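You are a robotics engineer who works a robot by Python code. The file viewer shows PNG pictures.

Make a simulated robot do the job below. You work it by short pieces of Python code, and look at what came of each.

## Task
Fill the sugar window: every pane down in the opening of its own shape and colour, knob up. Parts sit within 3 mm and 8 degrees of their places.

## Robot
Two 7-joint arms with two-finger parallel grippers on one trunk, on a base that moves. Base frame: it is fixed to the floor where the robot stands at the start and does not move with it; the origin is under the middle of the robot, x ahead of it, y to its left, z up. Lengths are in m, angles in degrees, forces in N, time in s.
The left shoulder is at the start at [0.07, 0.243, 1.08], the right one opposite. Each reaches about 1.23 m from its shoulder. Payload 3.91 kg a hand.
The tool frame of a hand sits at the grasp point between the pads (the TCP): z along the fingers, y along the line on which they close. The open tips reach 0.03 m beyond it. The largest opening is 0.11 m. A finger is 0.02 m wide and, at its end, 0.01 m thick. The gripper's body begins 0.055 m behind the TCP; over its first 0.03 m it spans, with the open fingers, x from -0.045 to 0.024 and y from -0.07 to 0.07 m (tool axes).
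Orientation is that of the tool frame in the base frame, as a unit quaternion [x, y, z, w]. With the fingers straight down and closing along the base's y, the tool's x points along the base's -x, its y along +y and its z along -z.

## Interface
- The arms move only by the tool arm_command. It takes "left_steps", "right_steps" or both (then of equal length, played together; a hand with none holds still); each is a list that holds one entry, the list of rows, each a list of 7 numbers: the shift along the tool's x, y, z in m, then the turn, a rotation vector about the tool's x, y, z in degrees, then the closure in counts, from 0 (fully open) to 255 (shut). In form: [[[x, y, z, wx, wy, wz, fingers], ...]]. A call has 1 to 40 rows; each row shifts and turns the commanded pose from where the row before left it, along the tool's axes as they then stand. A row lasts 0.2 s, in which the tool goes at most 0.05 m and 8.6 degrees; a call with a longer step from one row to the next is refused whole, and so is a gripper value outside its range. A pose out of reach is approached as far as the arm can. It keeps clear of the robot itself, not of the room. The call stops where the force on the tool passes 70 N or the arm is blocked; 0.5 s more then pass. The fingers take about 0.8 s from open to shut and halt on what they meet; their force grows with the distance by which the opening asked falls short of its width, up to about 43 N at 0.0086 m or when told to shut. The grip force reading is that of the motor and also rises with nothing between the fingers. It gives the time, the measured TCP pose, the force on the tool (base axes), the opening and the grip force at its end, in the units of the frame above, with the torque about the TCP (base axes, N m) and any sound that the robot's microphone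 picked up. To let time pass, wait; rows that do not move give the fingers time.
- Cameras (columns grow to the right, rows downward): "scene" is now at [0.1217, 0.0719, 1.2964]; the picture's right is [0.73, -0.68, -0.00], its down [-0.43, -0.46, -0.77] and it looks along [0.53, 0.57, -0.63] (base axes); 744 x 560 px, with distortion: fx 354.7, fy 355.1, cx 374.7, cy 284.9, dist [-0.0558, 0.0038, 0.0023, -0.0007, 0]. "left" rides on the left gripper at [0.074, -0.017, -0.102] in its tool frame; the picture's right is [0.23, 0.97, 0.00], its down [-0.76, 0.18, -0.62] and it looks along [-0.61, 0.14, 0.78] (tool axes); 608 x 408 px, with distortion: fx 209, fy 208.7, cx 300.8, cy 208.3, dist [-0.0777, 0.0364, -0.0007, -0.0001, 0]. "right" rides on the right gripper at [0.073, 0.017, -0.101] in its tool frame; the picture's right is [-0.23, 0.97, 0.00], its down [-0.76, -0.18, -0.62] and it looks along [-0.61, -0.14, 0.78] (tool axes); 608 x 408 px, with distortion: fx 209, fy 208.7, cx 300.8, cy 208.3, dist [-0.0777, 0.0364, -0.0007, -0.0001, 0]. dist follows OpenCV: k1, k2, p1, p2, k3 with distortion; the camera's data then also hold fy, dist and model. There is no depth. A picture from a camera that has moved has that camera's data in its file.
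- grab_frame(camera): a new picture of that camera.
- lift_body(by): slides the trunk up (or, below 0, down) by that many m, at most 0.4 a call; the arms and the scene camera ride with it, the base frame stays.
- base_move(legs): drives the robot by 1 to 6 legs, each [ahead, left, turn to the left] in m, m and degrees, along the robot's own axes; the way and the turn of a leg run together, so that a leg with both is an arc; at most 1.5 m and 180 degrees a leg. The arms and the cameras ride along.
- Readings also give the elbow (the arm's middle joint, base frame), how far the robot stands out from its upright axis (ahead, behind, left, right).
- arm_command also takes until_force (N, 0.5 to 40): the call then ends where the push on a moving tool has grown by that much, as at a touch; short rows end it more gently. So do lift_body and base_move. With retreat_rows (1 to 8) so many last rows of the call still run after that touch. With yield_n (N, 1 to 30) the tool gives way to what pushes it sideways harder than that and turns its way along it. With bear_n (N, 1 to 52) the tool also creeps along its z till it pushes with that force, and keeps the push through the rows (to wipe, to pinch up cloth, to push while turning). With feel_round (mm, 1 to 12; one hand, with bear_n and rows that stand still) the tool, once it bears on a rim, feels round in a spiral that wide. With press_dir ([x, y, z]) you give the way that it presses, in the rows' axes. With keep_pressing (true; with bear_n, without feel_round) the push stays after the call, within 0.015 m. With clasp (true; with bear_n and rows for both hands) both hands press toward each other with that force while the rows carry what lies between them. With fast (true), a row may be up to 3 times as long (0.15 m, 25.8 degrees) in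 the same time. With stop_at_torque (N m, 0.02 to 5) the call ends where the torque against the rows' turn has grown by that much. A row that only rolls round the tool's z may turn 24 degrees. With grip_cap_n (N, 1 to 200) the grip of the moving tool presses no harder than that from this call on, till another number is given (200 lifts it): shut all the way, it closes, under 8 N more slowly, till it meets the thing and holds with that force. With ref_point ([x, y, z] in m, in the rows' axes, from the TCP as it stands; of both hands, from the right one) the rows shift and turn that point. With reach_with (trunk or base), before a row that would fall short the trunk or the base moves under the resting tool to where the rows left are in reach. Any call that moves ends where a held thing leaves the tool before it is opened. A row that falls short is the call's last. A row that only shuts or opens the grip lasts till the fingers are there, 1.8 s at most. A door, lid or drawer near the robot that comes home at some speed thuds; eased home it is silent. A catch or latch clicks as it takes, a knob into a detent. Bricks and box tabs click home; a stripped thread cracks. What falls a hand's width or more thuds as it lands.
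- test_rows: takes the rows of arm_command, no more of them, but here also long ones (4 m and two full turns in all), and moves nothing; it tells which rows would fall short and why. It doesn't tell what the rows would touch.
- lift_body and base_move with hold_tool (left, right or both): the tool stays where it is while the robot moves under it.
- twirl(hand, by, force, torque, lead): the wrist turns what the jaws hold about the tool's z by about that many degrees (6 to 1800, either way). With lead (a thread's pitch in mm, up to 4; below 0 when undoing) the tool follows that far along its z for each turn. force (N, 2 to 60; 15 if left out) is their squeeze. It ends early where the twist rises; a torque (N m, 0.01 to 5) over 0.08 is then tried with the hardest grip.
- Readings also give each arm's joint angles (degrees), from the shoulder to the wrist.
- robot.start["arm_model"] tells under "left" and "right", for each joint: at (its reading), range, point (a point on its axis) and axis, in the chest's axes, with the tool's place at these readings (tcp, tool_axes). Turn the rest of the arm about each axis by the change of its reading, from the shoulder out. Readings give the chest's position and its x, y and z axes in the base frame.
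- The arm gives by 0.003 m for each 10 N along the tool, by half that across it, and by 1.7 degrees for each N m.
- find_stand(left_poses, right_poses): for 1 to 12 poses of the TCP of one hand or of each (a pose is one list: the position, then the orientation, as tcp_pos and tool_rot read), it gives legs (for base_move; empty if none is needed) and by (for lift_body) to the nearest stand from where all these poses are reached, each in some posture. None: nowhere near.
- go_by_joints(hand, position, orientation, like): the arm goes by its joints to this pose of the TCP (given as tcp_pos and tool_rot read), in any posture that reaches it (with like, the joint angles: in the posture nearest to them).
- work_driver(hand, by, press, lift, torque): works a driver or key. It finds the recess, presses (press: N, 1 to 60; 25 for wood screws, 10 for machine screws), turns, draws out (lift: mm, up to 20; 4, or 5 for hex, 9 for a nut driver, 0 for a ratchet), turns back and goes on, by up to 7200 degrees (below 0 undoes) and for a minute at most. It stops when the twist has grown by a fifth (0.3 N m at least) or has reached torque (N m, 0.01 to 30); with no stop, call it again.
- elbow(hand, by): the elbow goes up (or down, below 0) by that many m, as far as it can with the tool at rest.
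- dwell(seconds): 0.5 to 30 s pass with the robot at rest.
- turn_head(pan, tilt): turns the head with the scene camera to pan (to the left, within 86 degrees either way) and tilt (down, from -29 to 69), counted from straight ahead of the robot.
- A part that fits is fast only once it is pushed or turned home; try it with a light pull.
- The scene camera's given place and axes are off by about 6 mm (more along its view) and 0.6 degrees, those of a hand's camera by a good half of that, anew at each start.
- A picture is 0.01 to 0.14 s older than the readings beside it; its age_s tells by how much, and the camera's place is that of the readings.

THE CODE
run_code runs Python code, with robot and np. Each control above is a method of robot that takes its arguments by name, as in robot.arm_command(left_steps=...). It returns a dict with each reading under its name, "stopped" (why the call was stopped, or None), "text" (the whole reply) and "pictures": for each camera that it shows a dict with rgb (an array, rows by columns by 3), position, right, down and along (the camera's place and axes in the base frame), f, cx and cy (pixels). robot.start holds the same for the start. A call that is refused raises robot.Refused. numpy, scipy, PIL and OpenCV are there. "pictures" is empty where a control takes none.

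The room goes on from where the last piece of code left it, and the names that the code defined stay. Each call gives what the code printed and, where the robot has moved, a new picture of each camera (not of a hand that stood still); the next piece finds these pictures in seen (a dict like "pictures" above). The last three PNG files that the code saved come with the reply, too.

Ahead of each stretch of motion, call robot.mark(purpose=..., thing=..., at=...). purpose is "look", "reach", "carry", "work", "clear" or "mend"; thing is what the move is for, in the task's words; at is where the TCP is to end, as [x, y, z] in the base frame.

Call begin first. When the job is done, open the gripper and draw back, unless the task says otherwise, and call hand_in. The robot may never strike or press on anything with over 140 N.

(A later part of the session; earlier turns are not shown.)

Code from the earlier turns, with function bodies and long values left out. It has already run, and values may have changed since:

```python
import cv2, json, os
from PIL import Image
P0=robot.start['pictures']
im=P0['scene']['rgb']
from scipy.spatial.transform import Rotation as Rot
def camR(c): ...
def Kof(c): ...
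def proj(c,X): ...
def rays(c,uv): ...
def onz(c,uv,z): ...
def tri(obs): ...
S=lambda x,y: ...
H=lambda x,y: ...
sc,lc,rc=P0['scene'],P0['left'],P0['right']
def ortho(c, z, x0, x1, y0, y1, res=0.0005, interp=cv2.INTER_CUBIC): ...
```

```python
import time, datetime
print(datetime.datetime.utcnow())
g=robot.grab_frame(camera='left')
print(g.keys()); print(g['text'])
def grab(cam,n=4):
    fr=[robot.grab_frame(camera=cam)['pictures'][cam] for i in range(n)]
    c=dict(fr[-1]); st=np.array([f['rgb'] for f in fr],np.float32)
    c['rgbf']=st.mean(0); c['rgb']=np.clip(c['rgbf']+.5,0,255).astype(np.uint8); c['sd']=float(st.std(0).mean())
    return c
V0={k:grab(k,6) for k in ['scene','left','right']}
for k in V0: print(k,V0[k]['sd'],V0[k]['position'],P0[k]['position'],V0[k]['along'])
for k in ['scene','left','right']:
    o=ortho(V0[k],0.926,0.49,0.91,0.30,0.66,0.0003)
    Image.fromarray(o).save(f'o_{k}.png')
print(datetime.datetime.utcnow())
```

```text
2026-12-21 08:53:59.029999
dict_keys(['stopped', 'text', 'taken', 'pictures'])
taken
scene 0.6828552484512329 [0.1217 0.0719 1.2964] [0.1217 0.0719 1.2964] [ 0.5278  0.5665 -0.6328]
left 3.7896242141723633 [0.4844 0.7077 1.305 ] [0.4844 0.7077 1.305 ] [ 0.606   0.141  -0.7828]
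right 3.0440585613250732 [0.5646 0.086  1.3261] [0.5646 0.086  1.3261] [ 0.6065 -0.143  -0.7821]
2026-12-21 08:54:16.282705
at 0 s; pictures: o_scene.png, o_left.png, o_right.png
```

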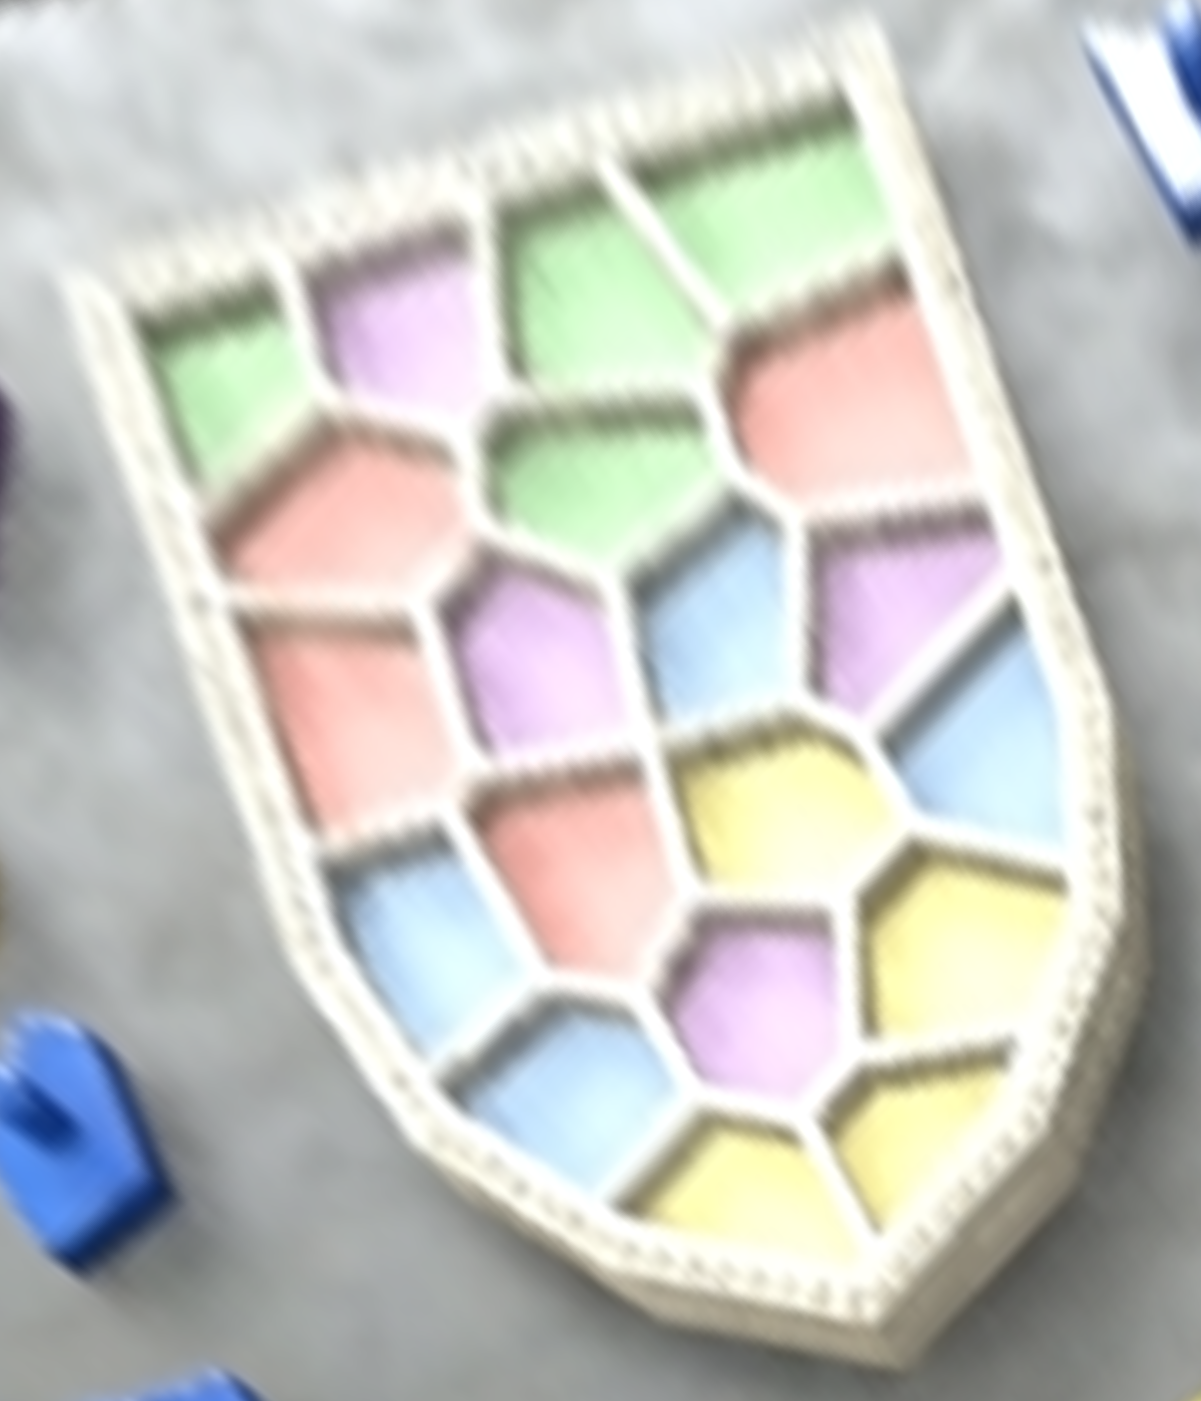

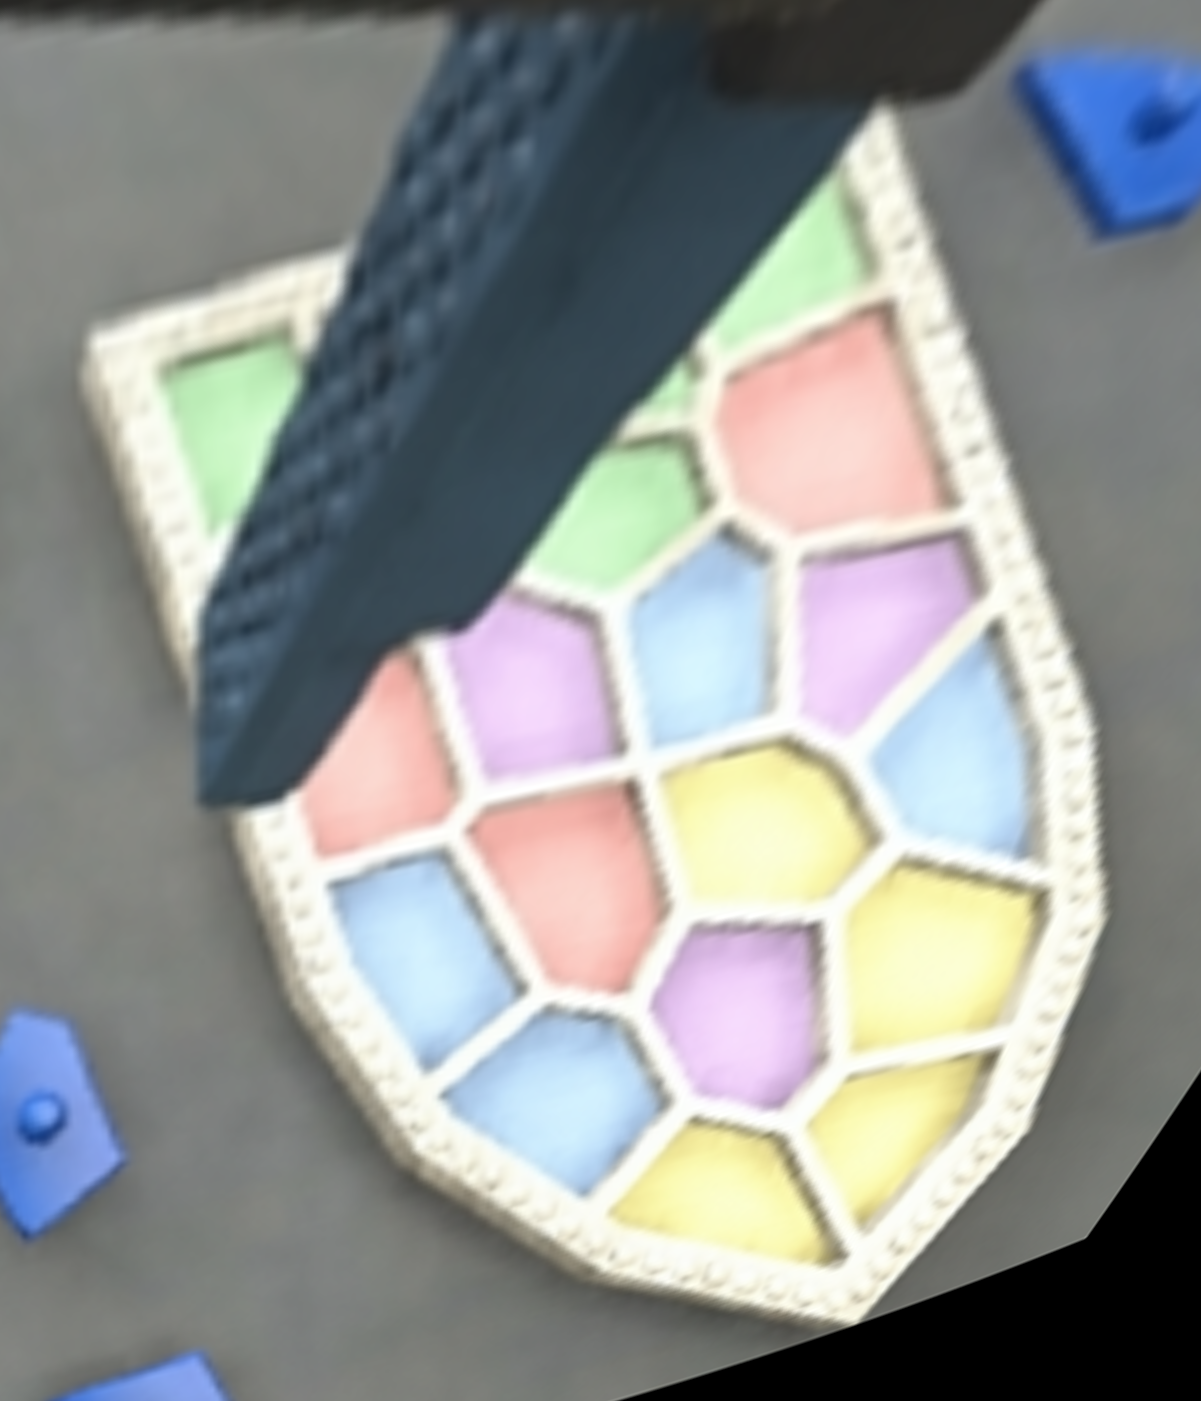

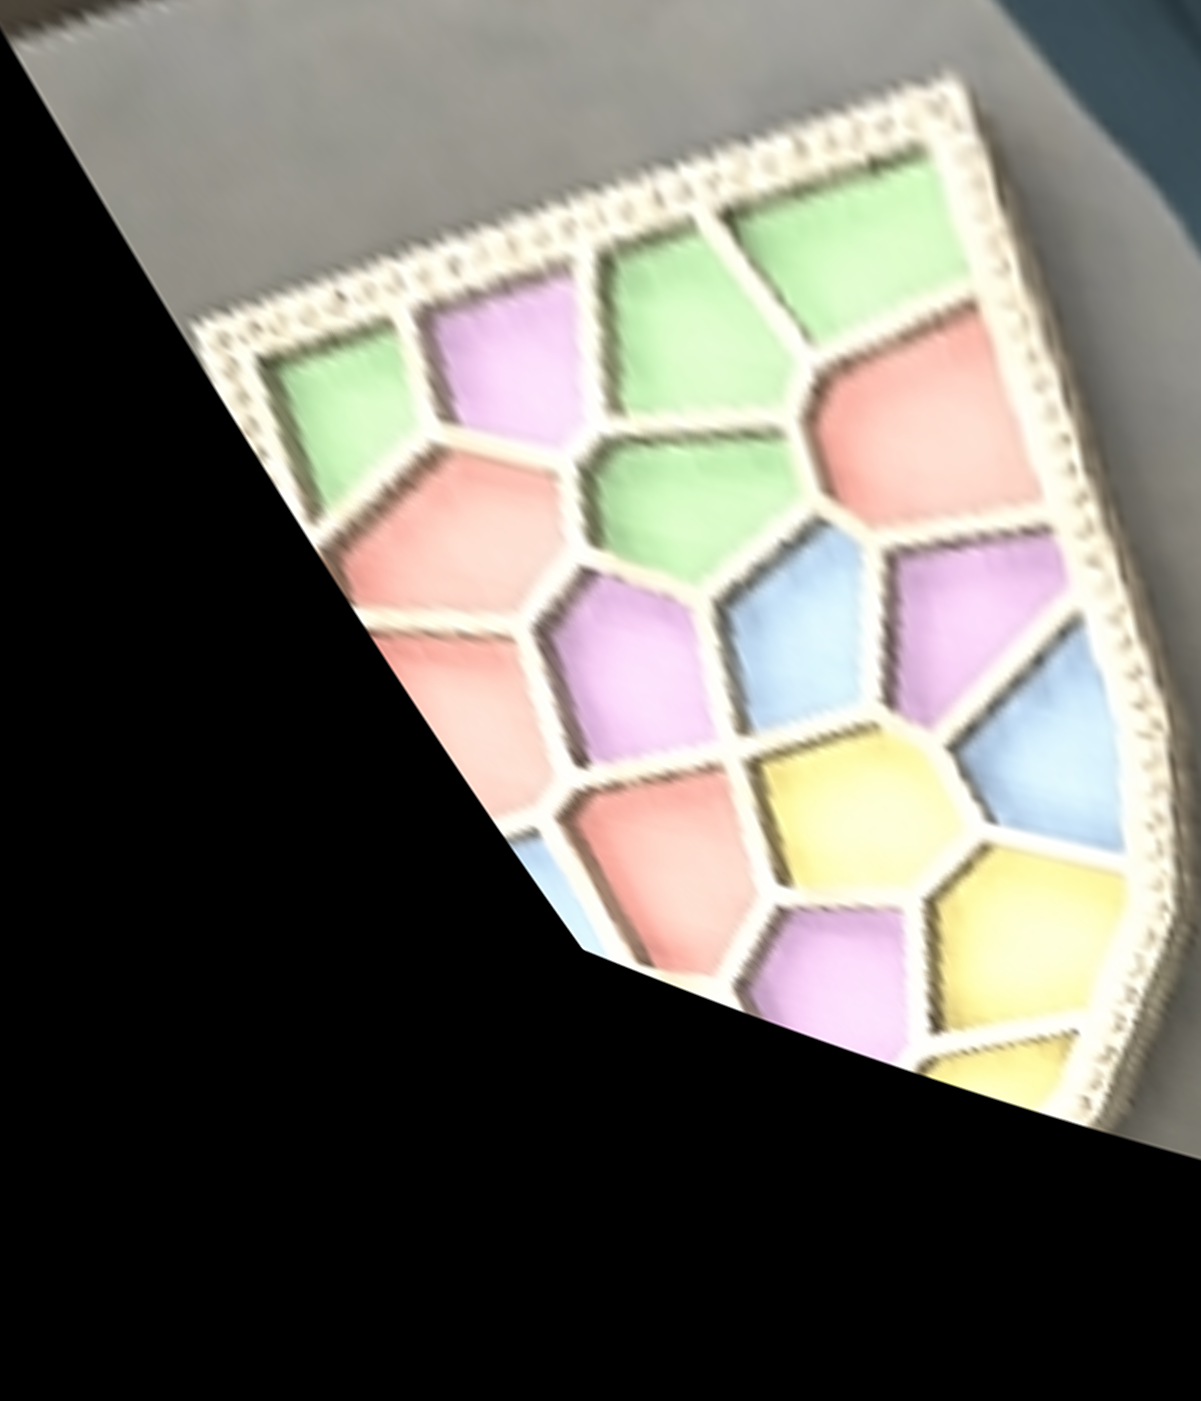

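```python
import pickle
np.set_printoptions(precision=4,suppress=True,linewidth=160)
def Rpsi(psi): return Rot.from_euler('z',psi,degrees=True).as_matrix()@np.diag([-1.,1,-1])
def psi_of(R): return np.degrees(np.arctan2(-R[1,0]-R[0,1],-R[0,0]+R[1,1]))
ST=dict(robot.start)
def cur(h='left'): return np.array(ST[h+'_tcp_pos'],float),Rot.from_quat(ST[h+'_tool_rot']).as_matrix()
def cnt(w): return float(np.clip(255*(1-w/0.11),0,255))
def rows_from(p0,R0,poses):
    rows=[];p,R=p0,R0
    for q,Q,g in poses:
        rows.append([*map(float,R.T@(q-p)),*map(float,np.degrees(Rot.from_matrix(R.T@Q).as_rotvec())),float(g)])
        p,R=q,Q
    return rows
def timed(P,psi,vmax=0.045,wmax=8.0,ramp=2.5):
    # resample a dense path (points, yaw) into rows, easing in and out
    ds=np.maximum(np.linalg.norm(np.diff(P,axis=0),axis=1)/vmax,np.abs(np.diff(psi))/wmax)+1e-9
    s=np.r_[0,np.cumsum(ds)];L=s[-1]
    n=int(np.ceil(L+ramp)) if L>ramp else max(2,int(np.ceil(2*np.sqrt(L*ramp))))
    r=min(ramp,n/2); t=np.linspace(0,n,n*50+1)
    v=np.minimum(1,np.minimum(t,n-t)/r); u=np.r_[0,np.cumsum((v[1:]+v[:-1])/2)]; u=u/u[-1]*L
    sk=u[50::50]
    return np.stack([np.interp(sk,s,P[:,i]) for i in range(3)],1),np.interp(sk,s,psi)
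def straight(p0,psi0,p1,psi1,**k):
    s=np.linspace(0,1,200)
    return timed(p0+np.outer(s,p1-p0),psi0+s*(psi1-psi0),**k)
def tiltmix(R0,psis):
    # rotations that take the present small tilt out over the rows
    E=Rot.from_matrix(Rpsi(psi_of(R0)).T@R0).as_rotvec(); n=len(psis)
    return [Rpsi(a)@Rot.from_rotvec(E*(1-(i+1)/n)).as_matrix() for i,a in enumerate(psis)]
LOG=[]
def show(r,h='left'):
    p,R=np.array(r[h+'_tcp_pos']),Rot.from_quat(r[h+'_tool_rot']).as_matrix()
    print('t',r['clock'],'stop',r['stopped'],'p',p,'psi %.2f'%psi_of(R),'zax',R[:2,2],'F',r[h+'_force'],'open',r[h+'_opening'],'grip',r[h+'_grip_force'],'q',r[h+'_joint angles'])
    for l in r['text'].split('\n'):
        if any(w in l.lower() for w in ['sound','short','heard','micro','left the']): print('  !!',l)
def send(rows,h='left',**k):
    r=robot.arm_command(**{h+'_steps':[rows]},**k); ST.update(r); LOG.append({a:b for a,b in r.items() if a!='pictures'}); show(r,h); return r
p0,R0=cur()
for tgt,ps in [((0.575,0.648,0.945),-40),((0.72,0.44,0.955),-65),((0.27,0.80,0.945),0),((0.87,0.30,0.945),0),((0.42,0.17,0.945),0)]:
    rows=rows_from(p0,R0,[(np.array(tgt),Rpsi(ps),0)])
    print(tgt,robot.test_rows(left_steps=[rows])['text'])
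```

```text
(0.575, 0.648, 0.945) every row is in reach
(0.72, 0.44, 0.955) every row is in reach
(0.27, 0.8, 0.945) every row is in reach
(0.87, 0.3, 0.945) every row is in reach
(0.42, 0.17, 0.945) left hand would fall short: row 1 (row 1: joint 4 at its end (1 is at the shoulder); short by 0.129 m and 0.0 degrees; the last pose is in reach with the trunk moved by -0.15 m; with reach_with the robot looks for a place from which the rows are in reach)
at 0 s; pictures: scene
```

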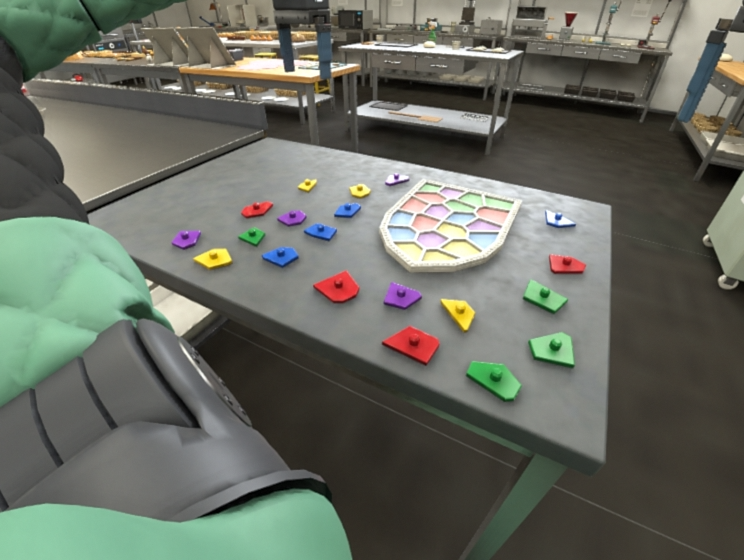

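```python
def opx(pts,x1,y1,res): 
    a=np.array(pts,float); return np.c_[x1-a[:,1]*res,y1-a[:,0]*res]
def relift(c,xy,z0,z1):
    return onz(c,proj(c,np.c_[xy,np.full(len(xy),z0)]),z1)[:,:2]
raw=dict(
G1=('right',[(257,357),(392,318),(424,425),(315,522)]),
P1=('right',[(413,310),(573,262),(586,428),(567,452),(443,425)]),
G2=('right',[(598,255),(693,225),(797,365),(783,413),(608,415)]),
G3=('right',[(718,215),(928,147),(970,275),(815,345)]),
R1=('right',[(445,447),(560,470),(566,550),(522,615),(345,603),(325,555)]),
G4=('right',[(600,438),(786,428),(806,500),(702,587),(585,545),(580,465)]),
R2=('right',[(818,372),(980,300),(1045,505),(882,530),(828,500),(805,415)]),
R3=('scene',[(232,612),(412,615),(457,770),(440,805),(318,845)]),
P2=('right',[(583,568),(695,607),(722,738),(578,768),(535,630)]),
B1=('right',[(717,600),(818,520),(866,547),(864,700),(745,738)]),
P3=('right',[(888,550),(1052,523),(1073,585),(935,730),(887,705)]),
B2=('right',[(950,748),(1085,612),(1120,725),(1125,850),(988,820)]),
Y1=('right',[(750,758),(880,720),(935,752),(968,825),(915,888),(783,890)]),
R4=('left',[(488,805),(632,778),(668,912),(630,992),(548,987),(468,828)]),
B3=('left',[(330,885),(443,850),(520,995),(425,1072),(355,965)]),
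B4=('left',[(442,1095),(548,1007),(628,1012),(672,1100),(590,1195),(455,1122)]),
P4=('left',[(688,922),(820,920),(830,1062),(782,1110),(695,1098),(648,1005)]),
Y2=('left',[(900,862),(1050,890),(1000,1028),(848,1052),(842,920)]),
Y3=('left',[(848,1075),(1000,1048),(975,1115),(860,1235),(800,1125)]),
Y4=('left',[(697,1118),(782,1132),(845,1262),(608,1215)]))
def area(P): return .5*np.sum(P[:,0]*np.roll(P[:,1],-1)-P[:,1]*np.roll(P[:,0],-1))
def ccw(P): return P if area(P)>0 else P[::-1].copy()
def centroid(P):
    Q=np.roll(P,-1,0); cr=P[:,0]*Q[:,1]-P[:,1]*Q[:,0]; return ((P+Q)*cr[:,None]).sum(0)/(3*cr.sum())
OP0={k:ccw(relift(V0[c],opx(p,0.91,0.66,0.0003),0.926,0.916)) for k,(c,p) in raw.items()}
for k,P in OP0.items(): print(k,centroid(P),round(area(P)*1e6))
o=ortho(V0['scene'],0.917,0.20,0.58,0.50,0.90,0.0003); Image.fromarray(o).save('a.png')
o=ortho(V0['scene'],0.917,0.33,0.68,0.08,0.52,0.0003); Image.fromarray(o).save('b.png')
```

```text
G1 [0.7933 0.5691] 1858
P1 [0.8079 0.5176] 2223
G2 [0.8158 0.4636] 2625
G3 [0.8436 0.4117] 2679
R1 [0.7531 0.5336] 2751
G4 [0.7656 0.4628] 2498
R2 [0.7868 0.3907] 3496
R3 [0.711  0.5676] 3333
P2 [0.7123 0.4816] 2437
B1 [0.7245 0.4288] 2210
P3 [0.7301 0.3778] 2357
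B2 [0.6885 0.3508] 2369
Y1 [0.6695 0.4108] 2587
R4 [0.6497 0.4809] 2767
B3 [0.6277 0.5281] 2232
B4 [0.5844 0.4847] 2491
P4 [0.6103 0.4289] 2614
Y2 [0.6272 0.3709] 2736
Y3 [0.5743 0.3836] 1783
Y4 [0.5546 0.4331] 1770
at 0 s; pictures: a.png, b.png
```

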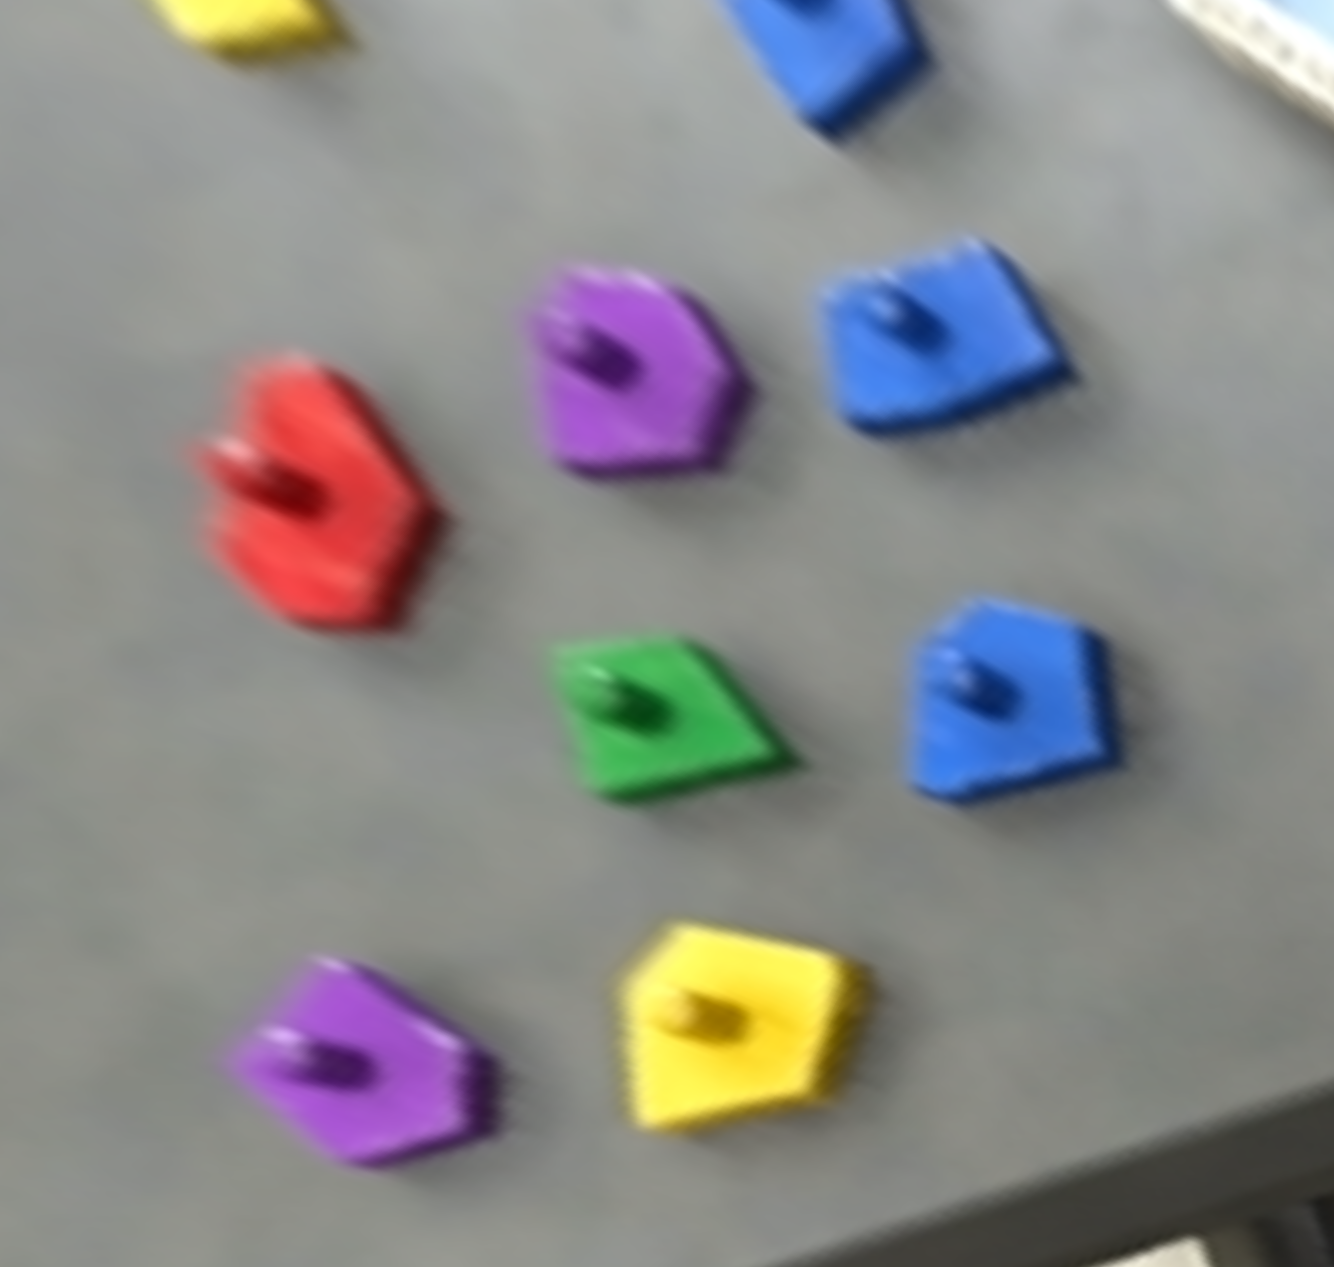

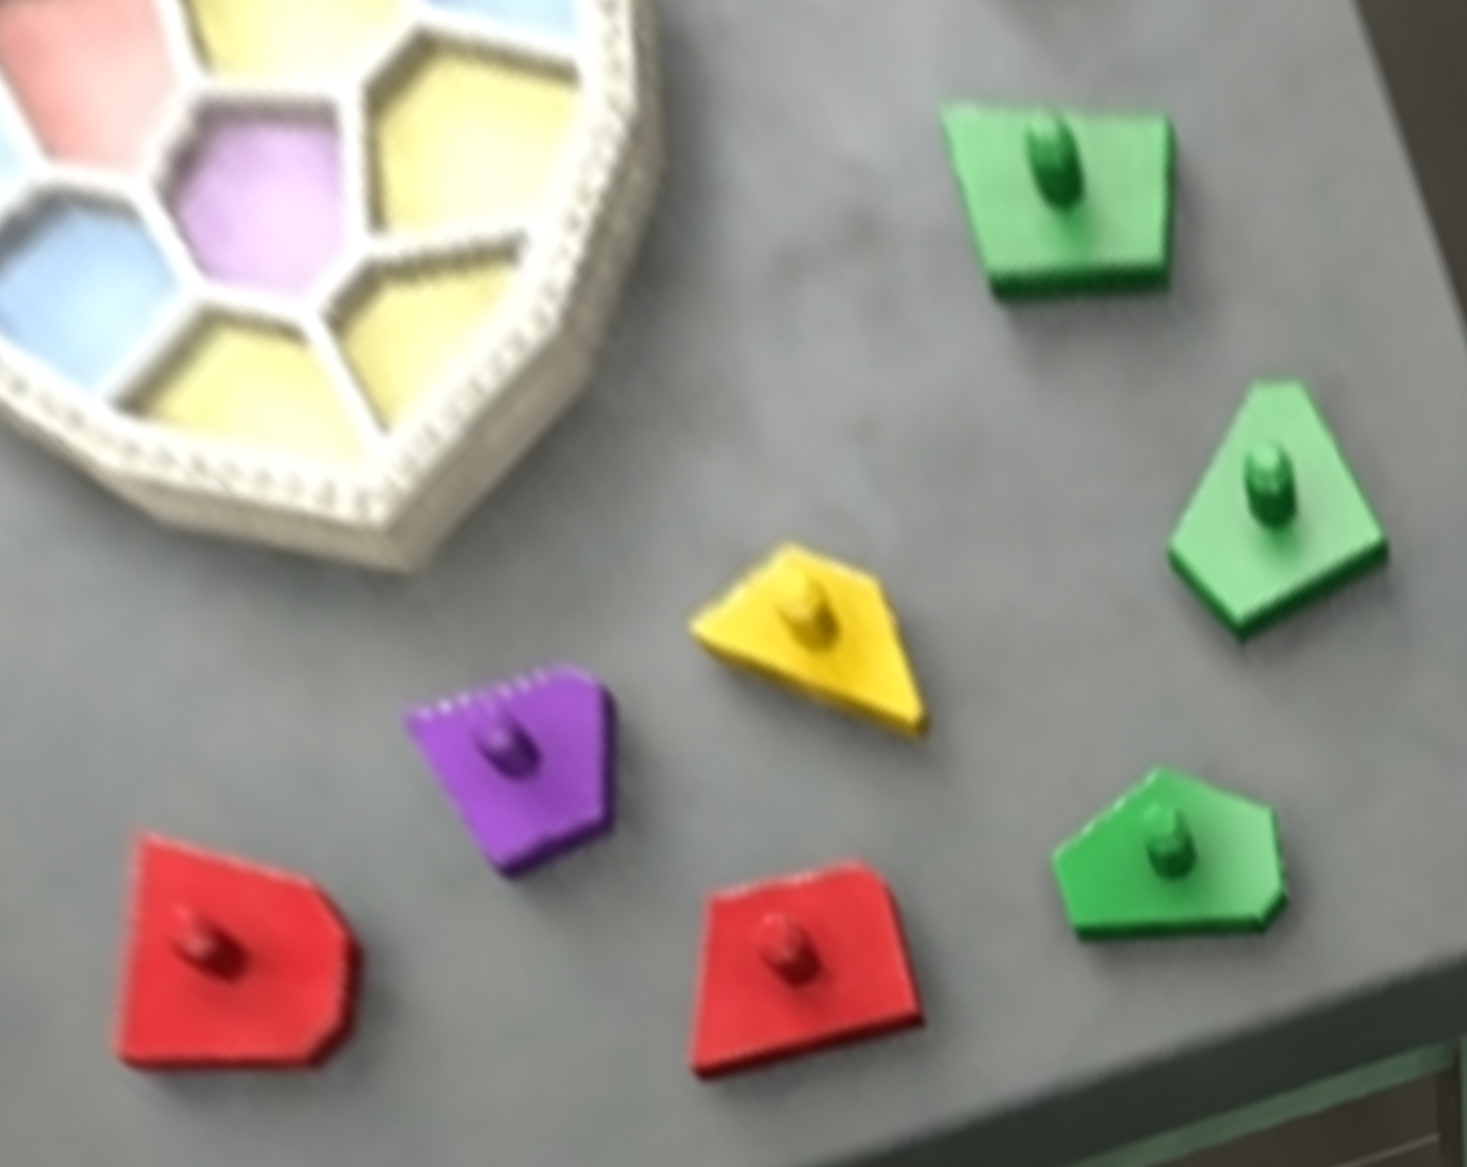

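```python
A=lambda p:opx(p,0.95,1.0,0.0005); Bq=lambda p:opx(p,0.58,0.90,0.0003); Cq=lambda p:opx(p,0.68,0.52,0.0003)
PN0=dict(
pa=A([(565,348),(640,278),(663,293),(641,425),(612,428)]),
ya=A([(556,520),(628,533),(650,575),(648,625),(602,640),(531,598)]),
yb=A([(341,655),(380,688),(424,767),(355,779),(329,738)]),
ba=A([(692,682),(722,684),(760,770),(702,820),(655,755)]),
pb=A([(570,907),(620,912),(654,962),(634,1014),(557,1018),(549,940)]),
bb=A([(713,921),(807,891),(842,958),(770,988),(721,994)]),
ra=A([(391,961),(428,960),(477,1040),(447,1115),(395,1112),(367,1070)]),
ga=Bq([(550,645),(680,637),(775,748),(595,790)]),
bc=Bq([(912,652),(980,597),(1082,625),(1100,745),(928,790),(908,775)]),
pc=Bq([(225,1065),(320,955),(460,1050),(462,1125),(338,1160)]),
yc=Bq([(618,985),(682,922),(835,955),(808,1090),(638,1127)]),
rb=Cq([(138,832),(305,878),(342,930),(338,1010),(300,1052),(117,1052)]),
pd=Cq([(403,715),(565,660),(602,683),(598,815),(497,862)]),
yd=Cq([(688,625),(788,540),(876,578),(925,718)]),
rc=Cq([(708,897),(858,860),(883,876),(918,1010),(692,1065)]),
gb=Cq([(1052,855),(1160,765),(1272,808),(1284,892),(1262,918),(1075,926)]),
gc=Cq([(1255,380),(1300,378),(1387,537),(1237,620),(1168,543)]),
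gd=Cq([(940,103),(1170,115),(1163,262),(985,272)]),
rd=A([(1526,425),(1598,380),(1648,387),(1655,430),(1590,506),(1575,502)]),
bd=A([(1312,92),(1462,105),(1412,190),(1365,195)]))
PN0={k:ccw(v) for k,v in PN0.items()}
def R2(a): a=np.radians(a); return np.array([[np.cos(a),-np.sin(a)],[np.sin(a),np.cos(a)]])
ang=np.radians(np.arange(360)); U=np.c_[np.cos(ang),np.sin(ang)]
def supp(P): return ((P-centroid(P))@U.T).max(0)
def match(P,O):
    a,b=supp(P),supp(O); e=np.array([np.std(np.roll(a,s)-b) for s in range(360)]); s=int(e.argmin())
    far=[e[i] for i in range(360) if abs((i-s+180)%360-180)>30]
    return e[s]*1e3,(s+180)%360-180,np.mean(b-a)*1e3,min(far)*1e3
MT={}
for k,P in PN0.items():
    res=sorted([(match(P,O),o) for o,O in OP0.items() if o[0]==k[0].upper()])
    MT[k]=(res[0][1],res[0][0][1])
    print(k,centroid(P).round(3),' | '.join('%s e%.2f rot%d gap%.1f alt%.1f'%(o,*m) for m,o in res[:2]))
def pose7(x,y,z,ps): return [x,y,z,*Rot.from_matrix(Rpsi(ps)).as_quat().tolist()]
pl=[pose7(0.42,0.17,0.945,-30),pose7(0.39,0.28,0.945,0),pose7(0.26,0.79,0.945,0),pose7(0.885,0.3,0.945,0),pose7(0.79,0.69,0.945,0),pose7(0.585,0.82,0.945,0),pose7(0.53,0.137,0.945,0),pose7(0.42,0.17,1.0,0),pose7(0.39,0.28,1.0,0)]
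print(robot.find_stand(left_poses=pl)['text'])
for k in PN0:
    c=centroid(PN0[k]); rows=rows_from(p0,R0,[(np.r_[c,0.95],Rpsi(0),0)])
    print(k,robot.test_rows(left_steps=[rows])['text'][:260])
```

```text
pa [0.773 0.69 ] P3 e1.28 rot-32 gap0.7 alt5.7 | P2 e4.81 rot58 gap-0.2 alt5.1
ya [0.66  0.703] Y1 e0.90 rot31 gap0.3 alt3.2 | Y2 e2.84 rot-93 gap2.2 alt3.8
yb [0.586 0.816] Y3 e0.78 rot-74 gap1.4 alt7.3 | Y4 e2.30 rot-138 gap2.2 alt7.5
ba [0.576 0.647] B1 e0.43 rot-24 gap0.6 alt2.7 | B4 e2.91 rot93 gap1.8 alt3.0
pb [0.468 0.701] P4 e0.73 rot177 gap2.0 alt3.0 | P1 e2.27 rot-173 gap1.1 alt3.2
bb [0.478 0.614] B3 e0.33 rot-80 gap0.4 alt3.2 | B1 e3.49 rot-112 gap-0.4 alt3.9
ra [0.429 0.79 ] R1 e1.36 rot100 gap-1.2 alt3.4 | R3 e3.67 rot31 gap3.2 alt5.3
ga [0.367 0.705] G1 e2.30 rot-86 gap-1.2 alt5.2 | G2 e3.03 rot-14 gap3.0 alt5.6
bc [0.372 0.601] B4 e1.56 rot-45 gap0.1 alt3.9 | B3 e3.28 rot-76 gap-0.4 alt4.4
pc [0.26  0.795] P2 e1.33 rot142 gap-1.3 alt4.1 | P4 e3.26 rot-54 gap-1.1 alt3.7
yc [0.273 0.684] Y2 e1.50 rot-2 gap-0.8 alt4.2 | Y1 e2.76 rot122 gap-2.7 alt3.8
rb [0.393 0.453] R2 e0.60 rot-156 gap-0.3 alt4.6 | R4 e3.09 rot-64 gap-4.6 alt4.4
pd [0.454 0.364] P1 e0.80 rot-104 gap-0.4 alt3.5 | P4 e2.45 rot-111 gap0.5 alt3.3
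yd [0.493 0.275] Y4 e1.20 rot10 gap-0.5 alt8.4 | Y3 e2.27 rot74 gap-1.3 alt8.0
rc [0.392 0.28 ] R3 e1.08 rot-85 gap2.6 alt6.1 | R2 e3.25 rot97 gap2.2 alt5.1
gb [0.423 0.168] G4 e0.56 rot-179 gap0.4 alt3.8 | G2 e2.93 rot127 gap1.6 alt4.4
gc [0.529 0.138] G2 e0.57 rot-117 gap-0.5 alt4.8 | G1 e1.93 rot168 gap-4.7 alt5.0
gd [0.625 0.201] G3 e0.29 rot21 gap-1.2 alt4.5 | G1 e2.29 rot110 gap-6.8 alt4.7
rd [0.732 0.203] R4 e0.78 rot-111 gap1.9 alt4.7 | R2 e2.94 rot159 gap6.1 alt4.2
bd [0.881 0.307] B2 e1.44 rot-74 gap-0.7 alt6.2 | B3 e4.42 rot121 gap-2.6 alt6.9
legs: [[0.075, 0.075, 0.0]]
by: -0.3
pa every row is in reach
ya every row is in reach
yb every row is in reach
ba every row is in reach
pb every row is in reach
bb every row is in reach
ra every row is in reach
ga every row is in reach
bc every row is in reach
pc every row is in reach
yc every row is in reach
rb left hand would fall short: row 1 (row 1: joint 4 at its end (1 is at the shoulder); short by 0.008 m and 0.0 degrees; the last pose is in reach with the trunk moved by -0.05 m; with reach_with the robot looks for a place from which the rows are in reach)
pd every row is in reach
yd every row is in reach
rc left hand would fall short: row 1 (row 1: joint 4 at its end (1 is at the shoulder); short by 0.112 m and 0.0 degrees; the last pose is in reach with the trunk moved by -0.2 m; with reach_with the robot looks for a place from which the rows are in reach)
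gb left hand would fall short: row 1 (row 1: joint 4 at its end (1 is at the shoulder); short by 0.121 m and 0.0 degrees; the last pose is in reach with the trunk moved by -0.15 m; with reach_with the robot looks for a place from which the rows are in reach)
gc every row is in reach
gd every row is in reach
rd every row is in reach
bd every row is in reach
at 0 s; pictures: scene
```

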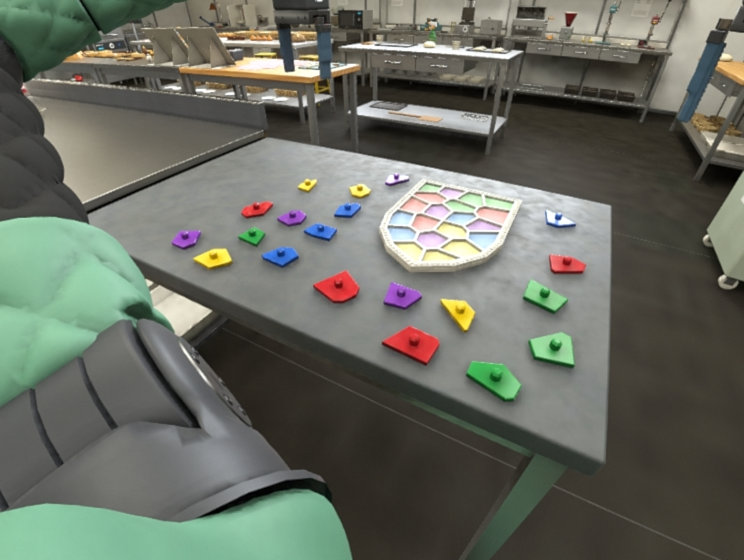

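```python
VIEWS=[]
def addview(cam,tag,n=4):
    c=grab(cam,n); c['cam']=cam; c['tag']=tag
    h=cam if cam!='scene' else 'left'
    c['tcp'],c['Rt']=cur(h); c['opening']=ST[h+'_opening']
    VIEWS.append(c); return c
for k in V0:
    c=V0[k]; c['cam']=k; c['tag']='start'; h=k if k!='scene' else 'left'; c['tcp'],c['Rt']=cur(h); c['opening']=0.11; VIEWS.append(c)
robot.mark(purpose='reach',thing='panes of the sugar window (stand from which all are in reach)',at=[0.44,0.725,1.204])
r=robot.base_move(legs=[[-0.12,0,0]]); ST.update(r); print(r['text'])
for k in ['scene','left','right']: addview(k,'back',5)
```

```text
clock: 1.9
left_tcp_pos: [0.4424, 0.7262, 1.2047]
left_tool_rot: [0.0, 1.0, -0.002, -0.001]
left_force: [-0.7, 0.7, 0.4]
left_wrist_torque: [0.0, 0.02, 0.01]
left_opening: 0.11
left_grip_force: 0.1
left_joint angles: [11.5, 107.9, 6.7, 96.5, 110.0, -105.4, 8.4]
left_elbow: [-0.0453, 0.7538, 1.253]
right_tcp_pos: [0.5229, 0.0701, 1.2258]
right_tool_rot: [0.0, 1.0, 0.0, -0.002]
right_force: [-0.3, 0.2, 0.3]
right_wrist_torque: [-0.03, -0.01, -0.02]
right_opening: 0.1099
right_grip_force: 0.0
right_joint angles: [101.2, 18.6, -65.0, 100.7, -73.1, 115.2, -91.8]
right_elbow: [0.4667, -0.3831, 1.198]
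trunk travel left (down, up): [-0.525, 0.415]
robot x, y, heading: [-0.1155, 0.0022, -0.3]
stands out: [0.702, 0.27, 0.843, 0.462]
chest position: [-0.1089, 0.005, 1.0799]
chest axes: [[1.0, 0.0009, -0.0078], [-0.001, 1.0, -0.0045], [0.0078, 0.0045, 1.0]]
head pan, tilt: [46.9, 38.8]
at 2 s; pictures: scene, right, left
```

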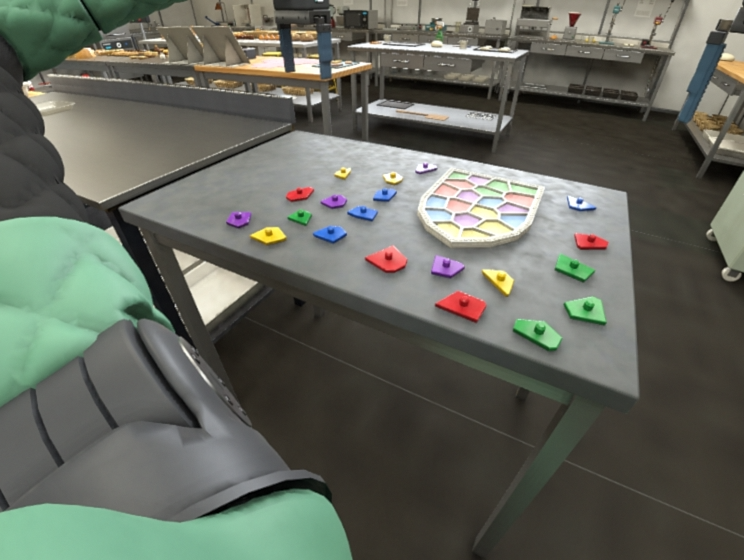

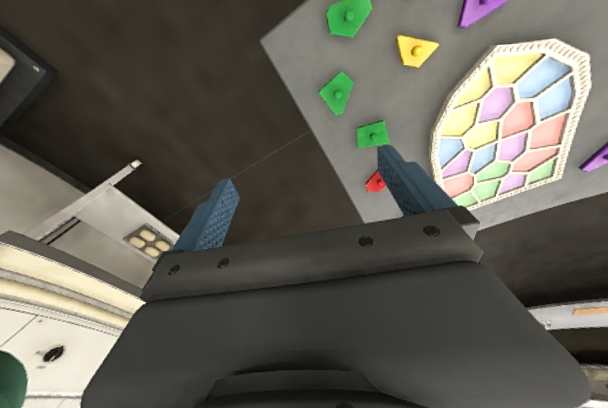

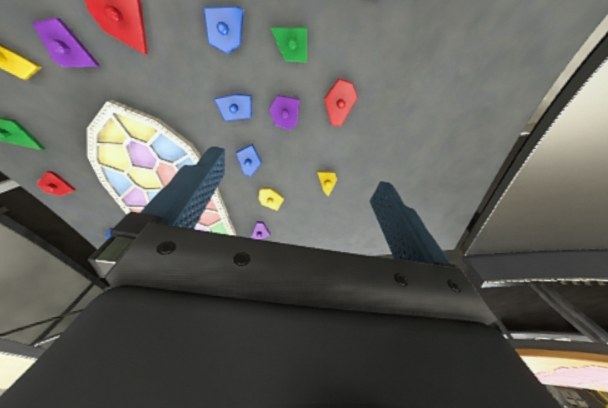

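```python
def go(P,psis,gs,h='left',**k):
    p0,R0=cur(h); Rs=tiltmix(R0,psis)
    if np.isscalar(gs): gs=[gs]*len(P)
    return send(rows_from(p0,R0,list(zip(P,Rs,gs))),h,**k)
W_OPEN=0.032
p0,R0=cur(); tgt=np.array([0.576,0.647,1.0])
P,ps=straight(p0,psi_of(R0),tgt,-30)
print(len(P))
robot.mark(purpose='reach',thing='blue pane',at=[0.576,0.647,0.945])
r=go(P,ps,np.linspace(0,cnt(W_OPEN),len(P)+1)[1:])
c=addview('left','hover_ba',5)
Image.fromarray(c['rgb']).resize((1824,1224),Image.LANCZOS).save('a.png')
```

```text
9
t 4.7 stop None p [0.574  0.6453 1.0006] psi -29.80 zax [ 0.0019 -0.0005] F [-0.4, -0.6, -1.1] open 0.0314 grip 0.1 q [-23.4, 113.7, 17.7, 98.3, 110.2, -79.4, -14.9]
at 5 s; pictures: scene, left, a.png
```

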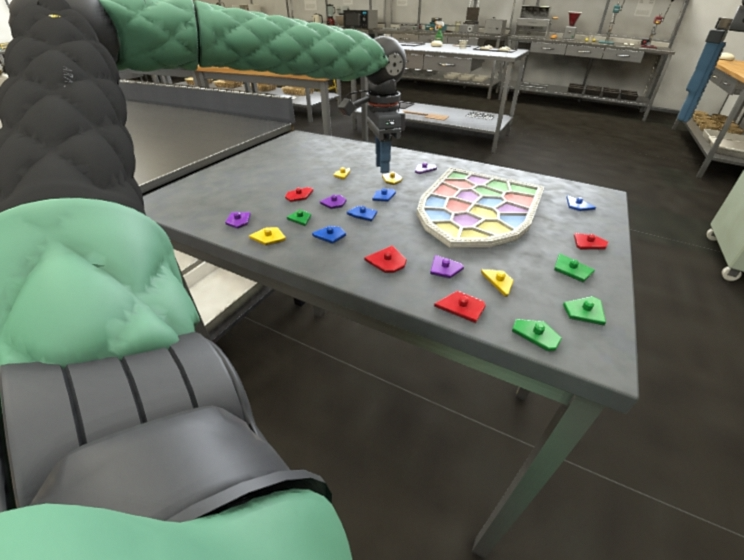

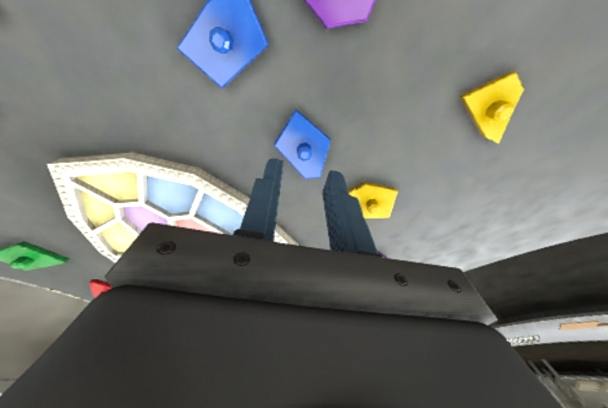

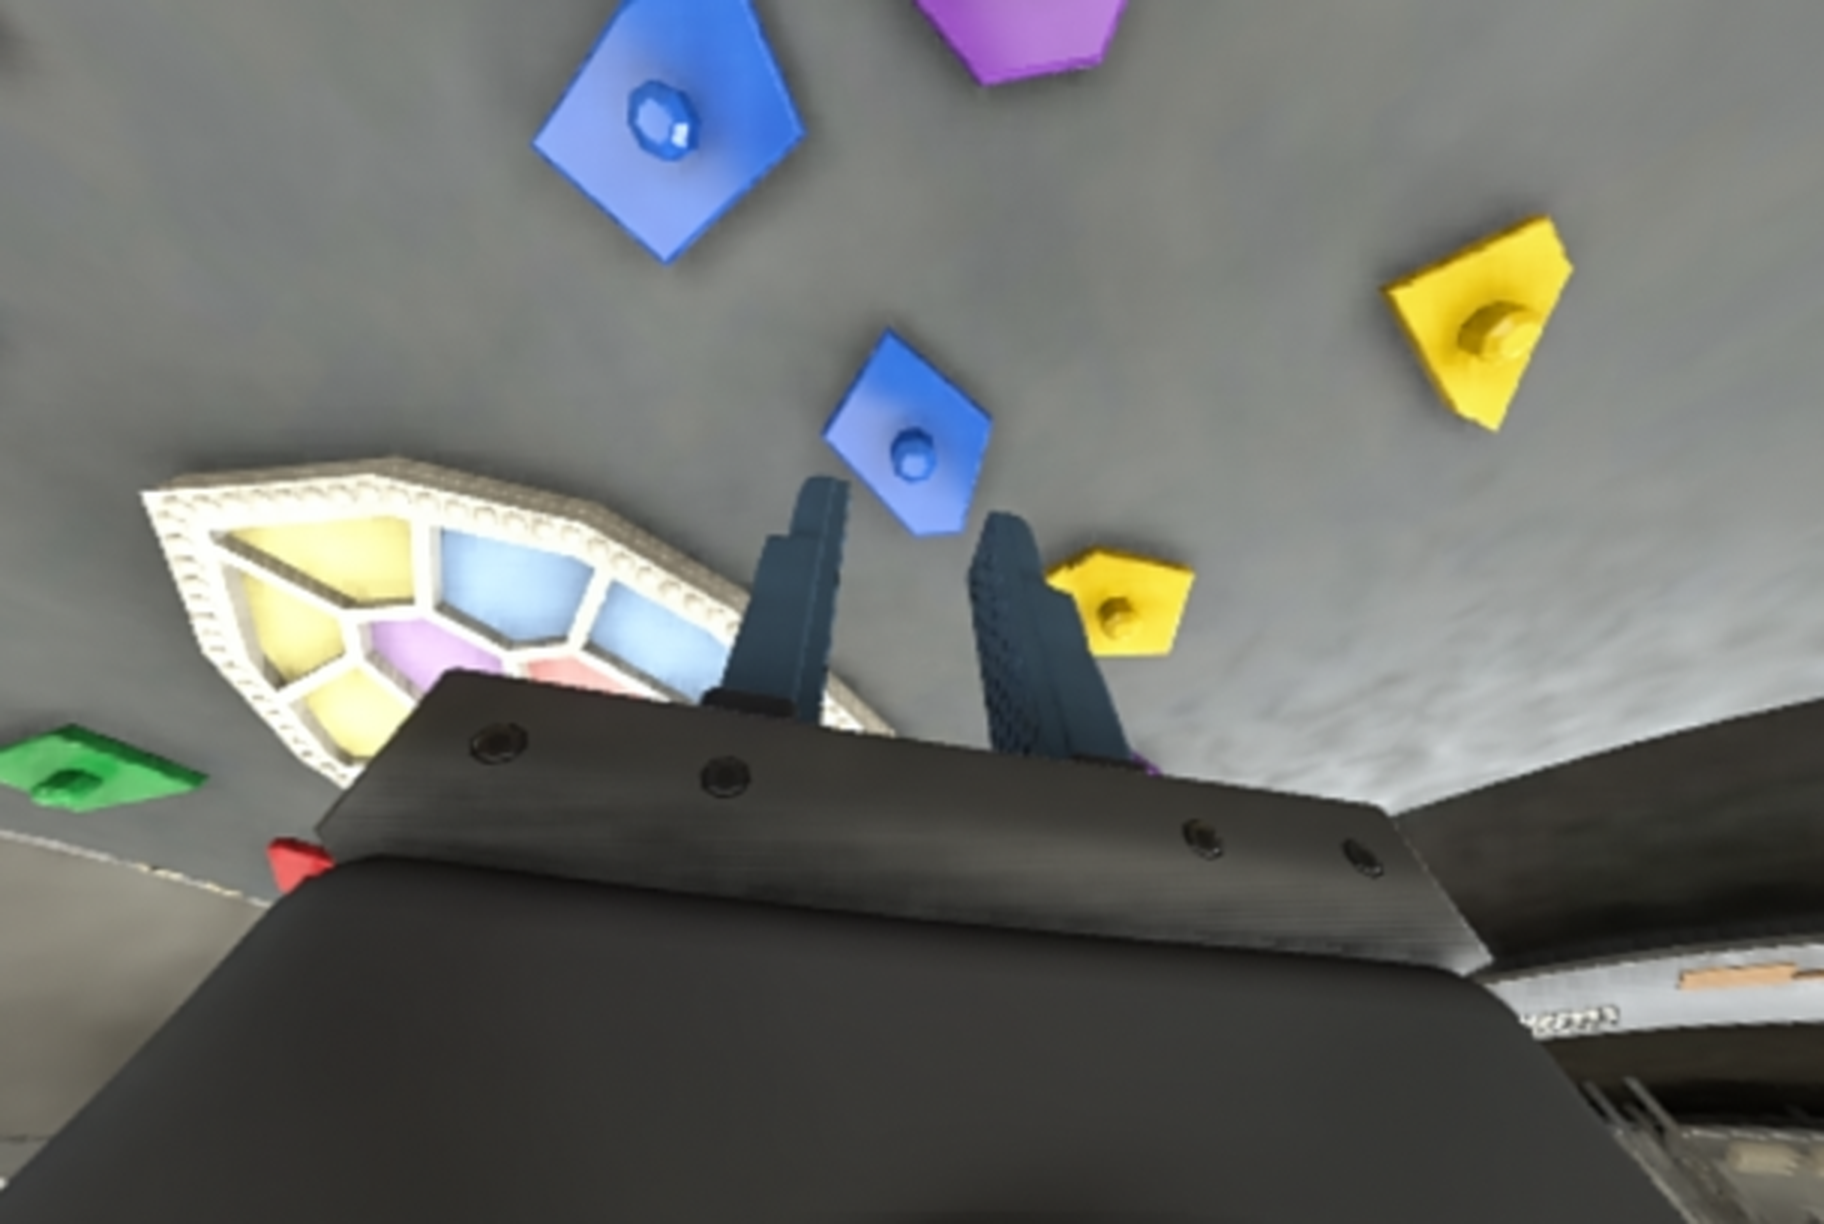

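```python
def zoom(c,x0,y0,x1,y1,s=10,name='a.png',it=Image.BICUBIC):
    Image.fromarray(c['rgb'][y0:y1,x0:x1]).resize(((x1-x0)*s,(y1-y0)*s),it).save(name)
zoom(c,170,0,350,200,7,'a.png')
zoom(c,40,145,260,270,8,'b.png')
zoom(c,450,60,540,155,12,'c.png')
print(c['rgbf'][148,272:284].round())
print(c['rgbf'][190,135:155].round())
```

```text
[[115. 118. 117.]
 [112. 116. 118.]
 [108. 114. 124.]
 [101. 112. 136.]
 [ 92. 111. 153.]
 [ 99. 124. 184.]
 [120. 149. 222.]
 [141. 172. 248.]
 [142. 173. 249.]
 [141. 170. 247.]
 [139. 168. 244.]
 [139. 168. 243.]]
[[251. 248. 173.]
 [247. 245. 180.]
 [252. 250. 204.]
 [254. 254. 230.]
 [254. 255. 245.]
 [254. 255. 250.]
 [254. 254. 251.]
 [253. 254. 249.]
 [243. 243. 235.]
 [231. 232. 224.]
 [225. 228. 224.]
 [208. 217. 223.]
 [178. 195. 213.]
 [167. 192. 219.]
 [169. 198. 229.]
 [174. 204. 236.]
 [177. 208. 240.]
 [181. 213. 244.]
 [187. 219. 249.]
 [192. 225. 252.]]
at 5 s; pictures: a.png, b.png, c.png
```

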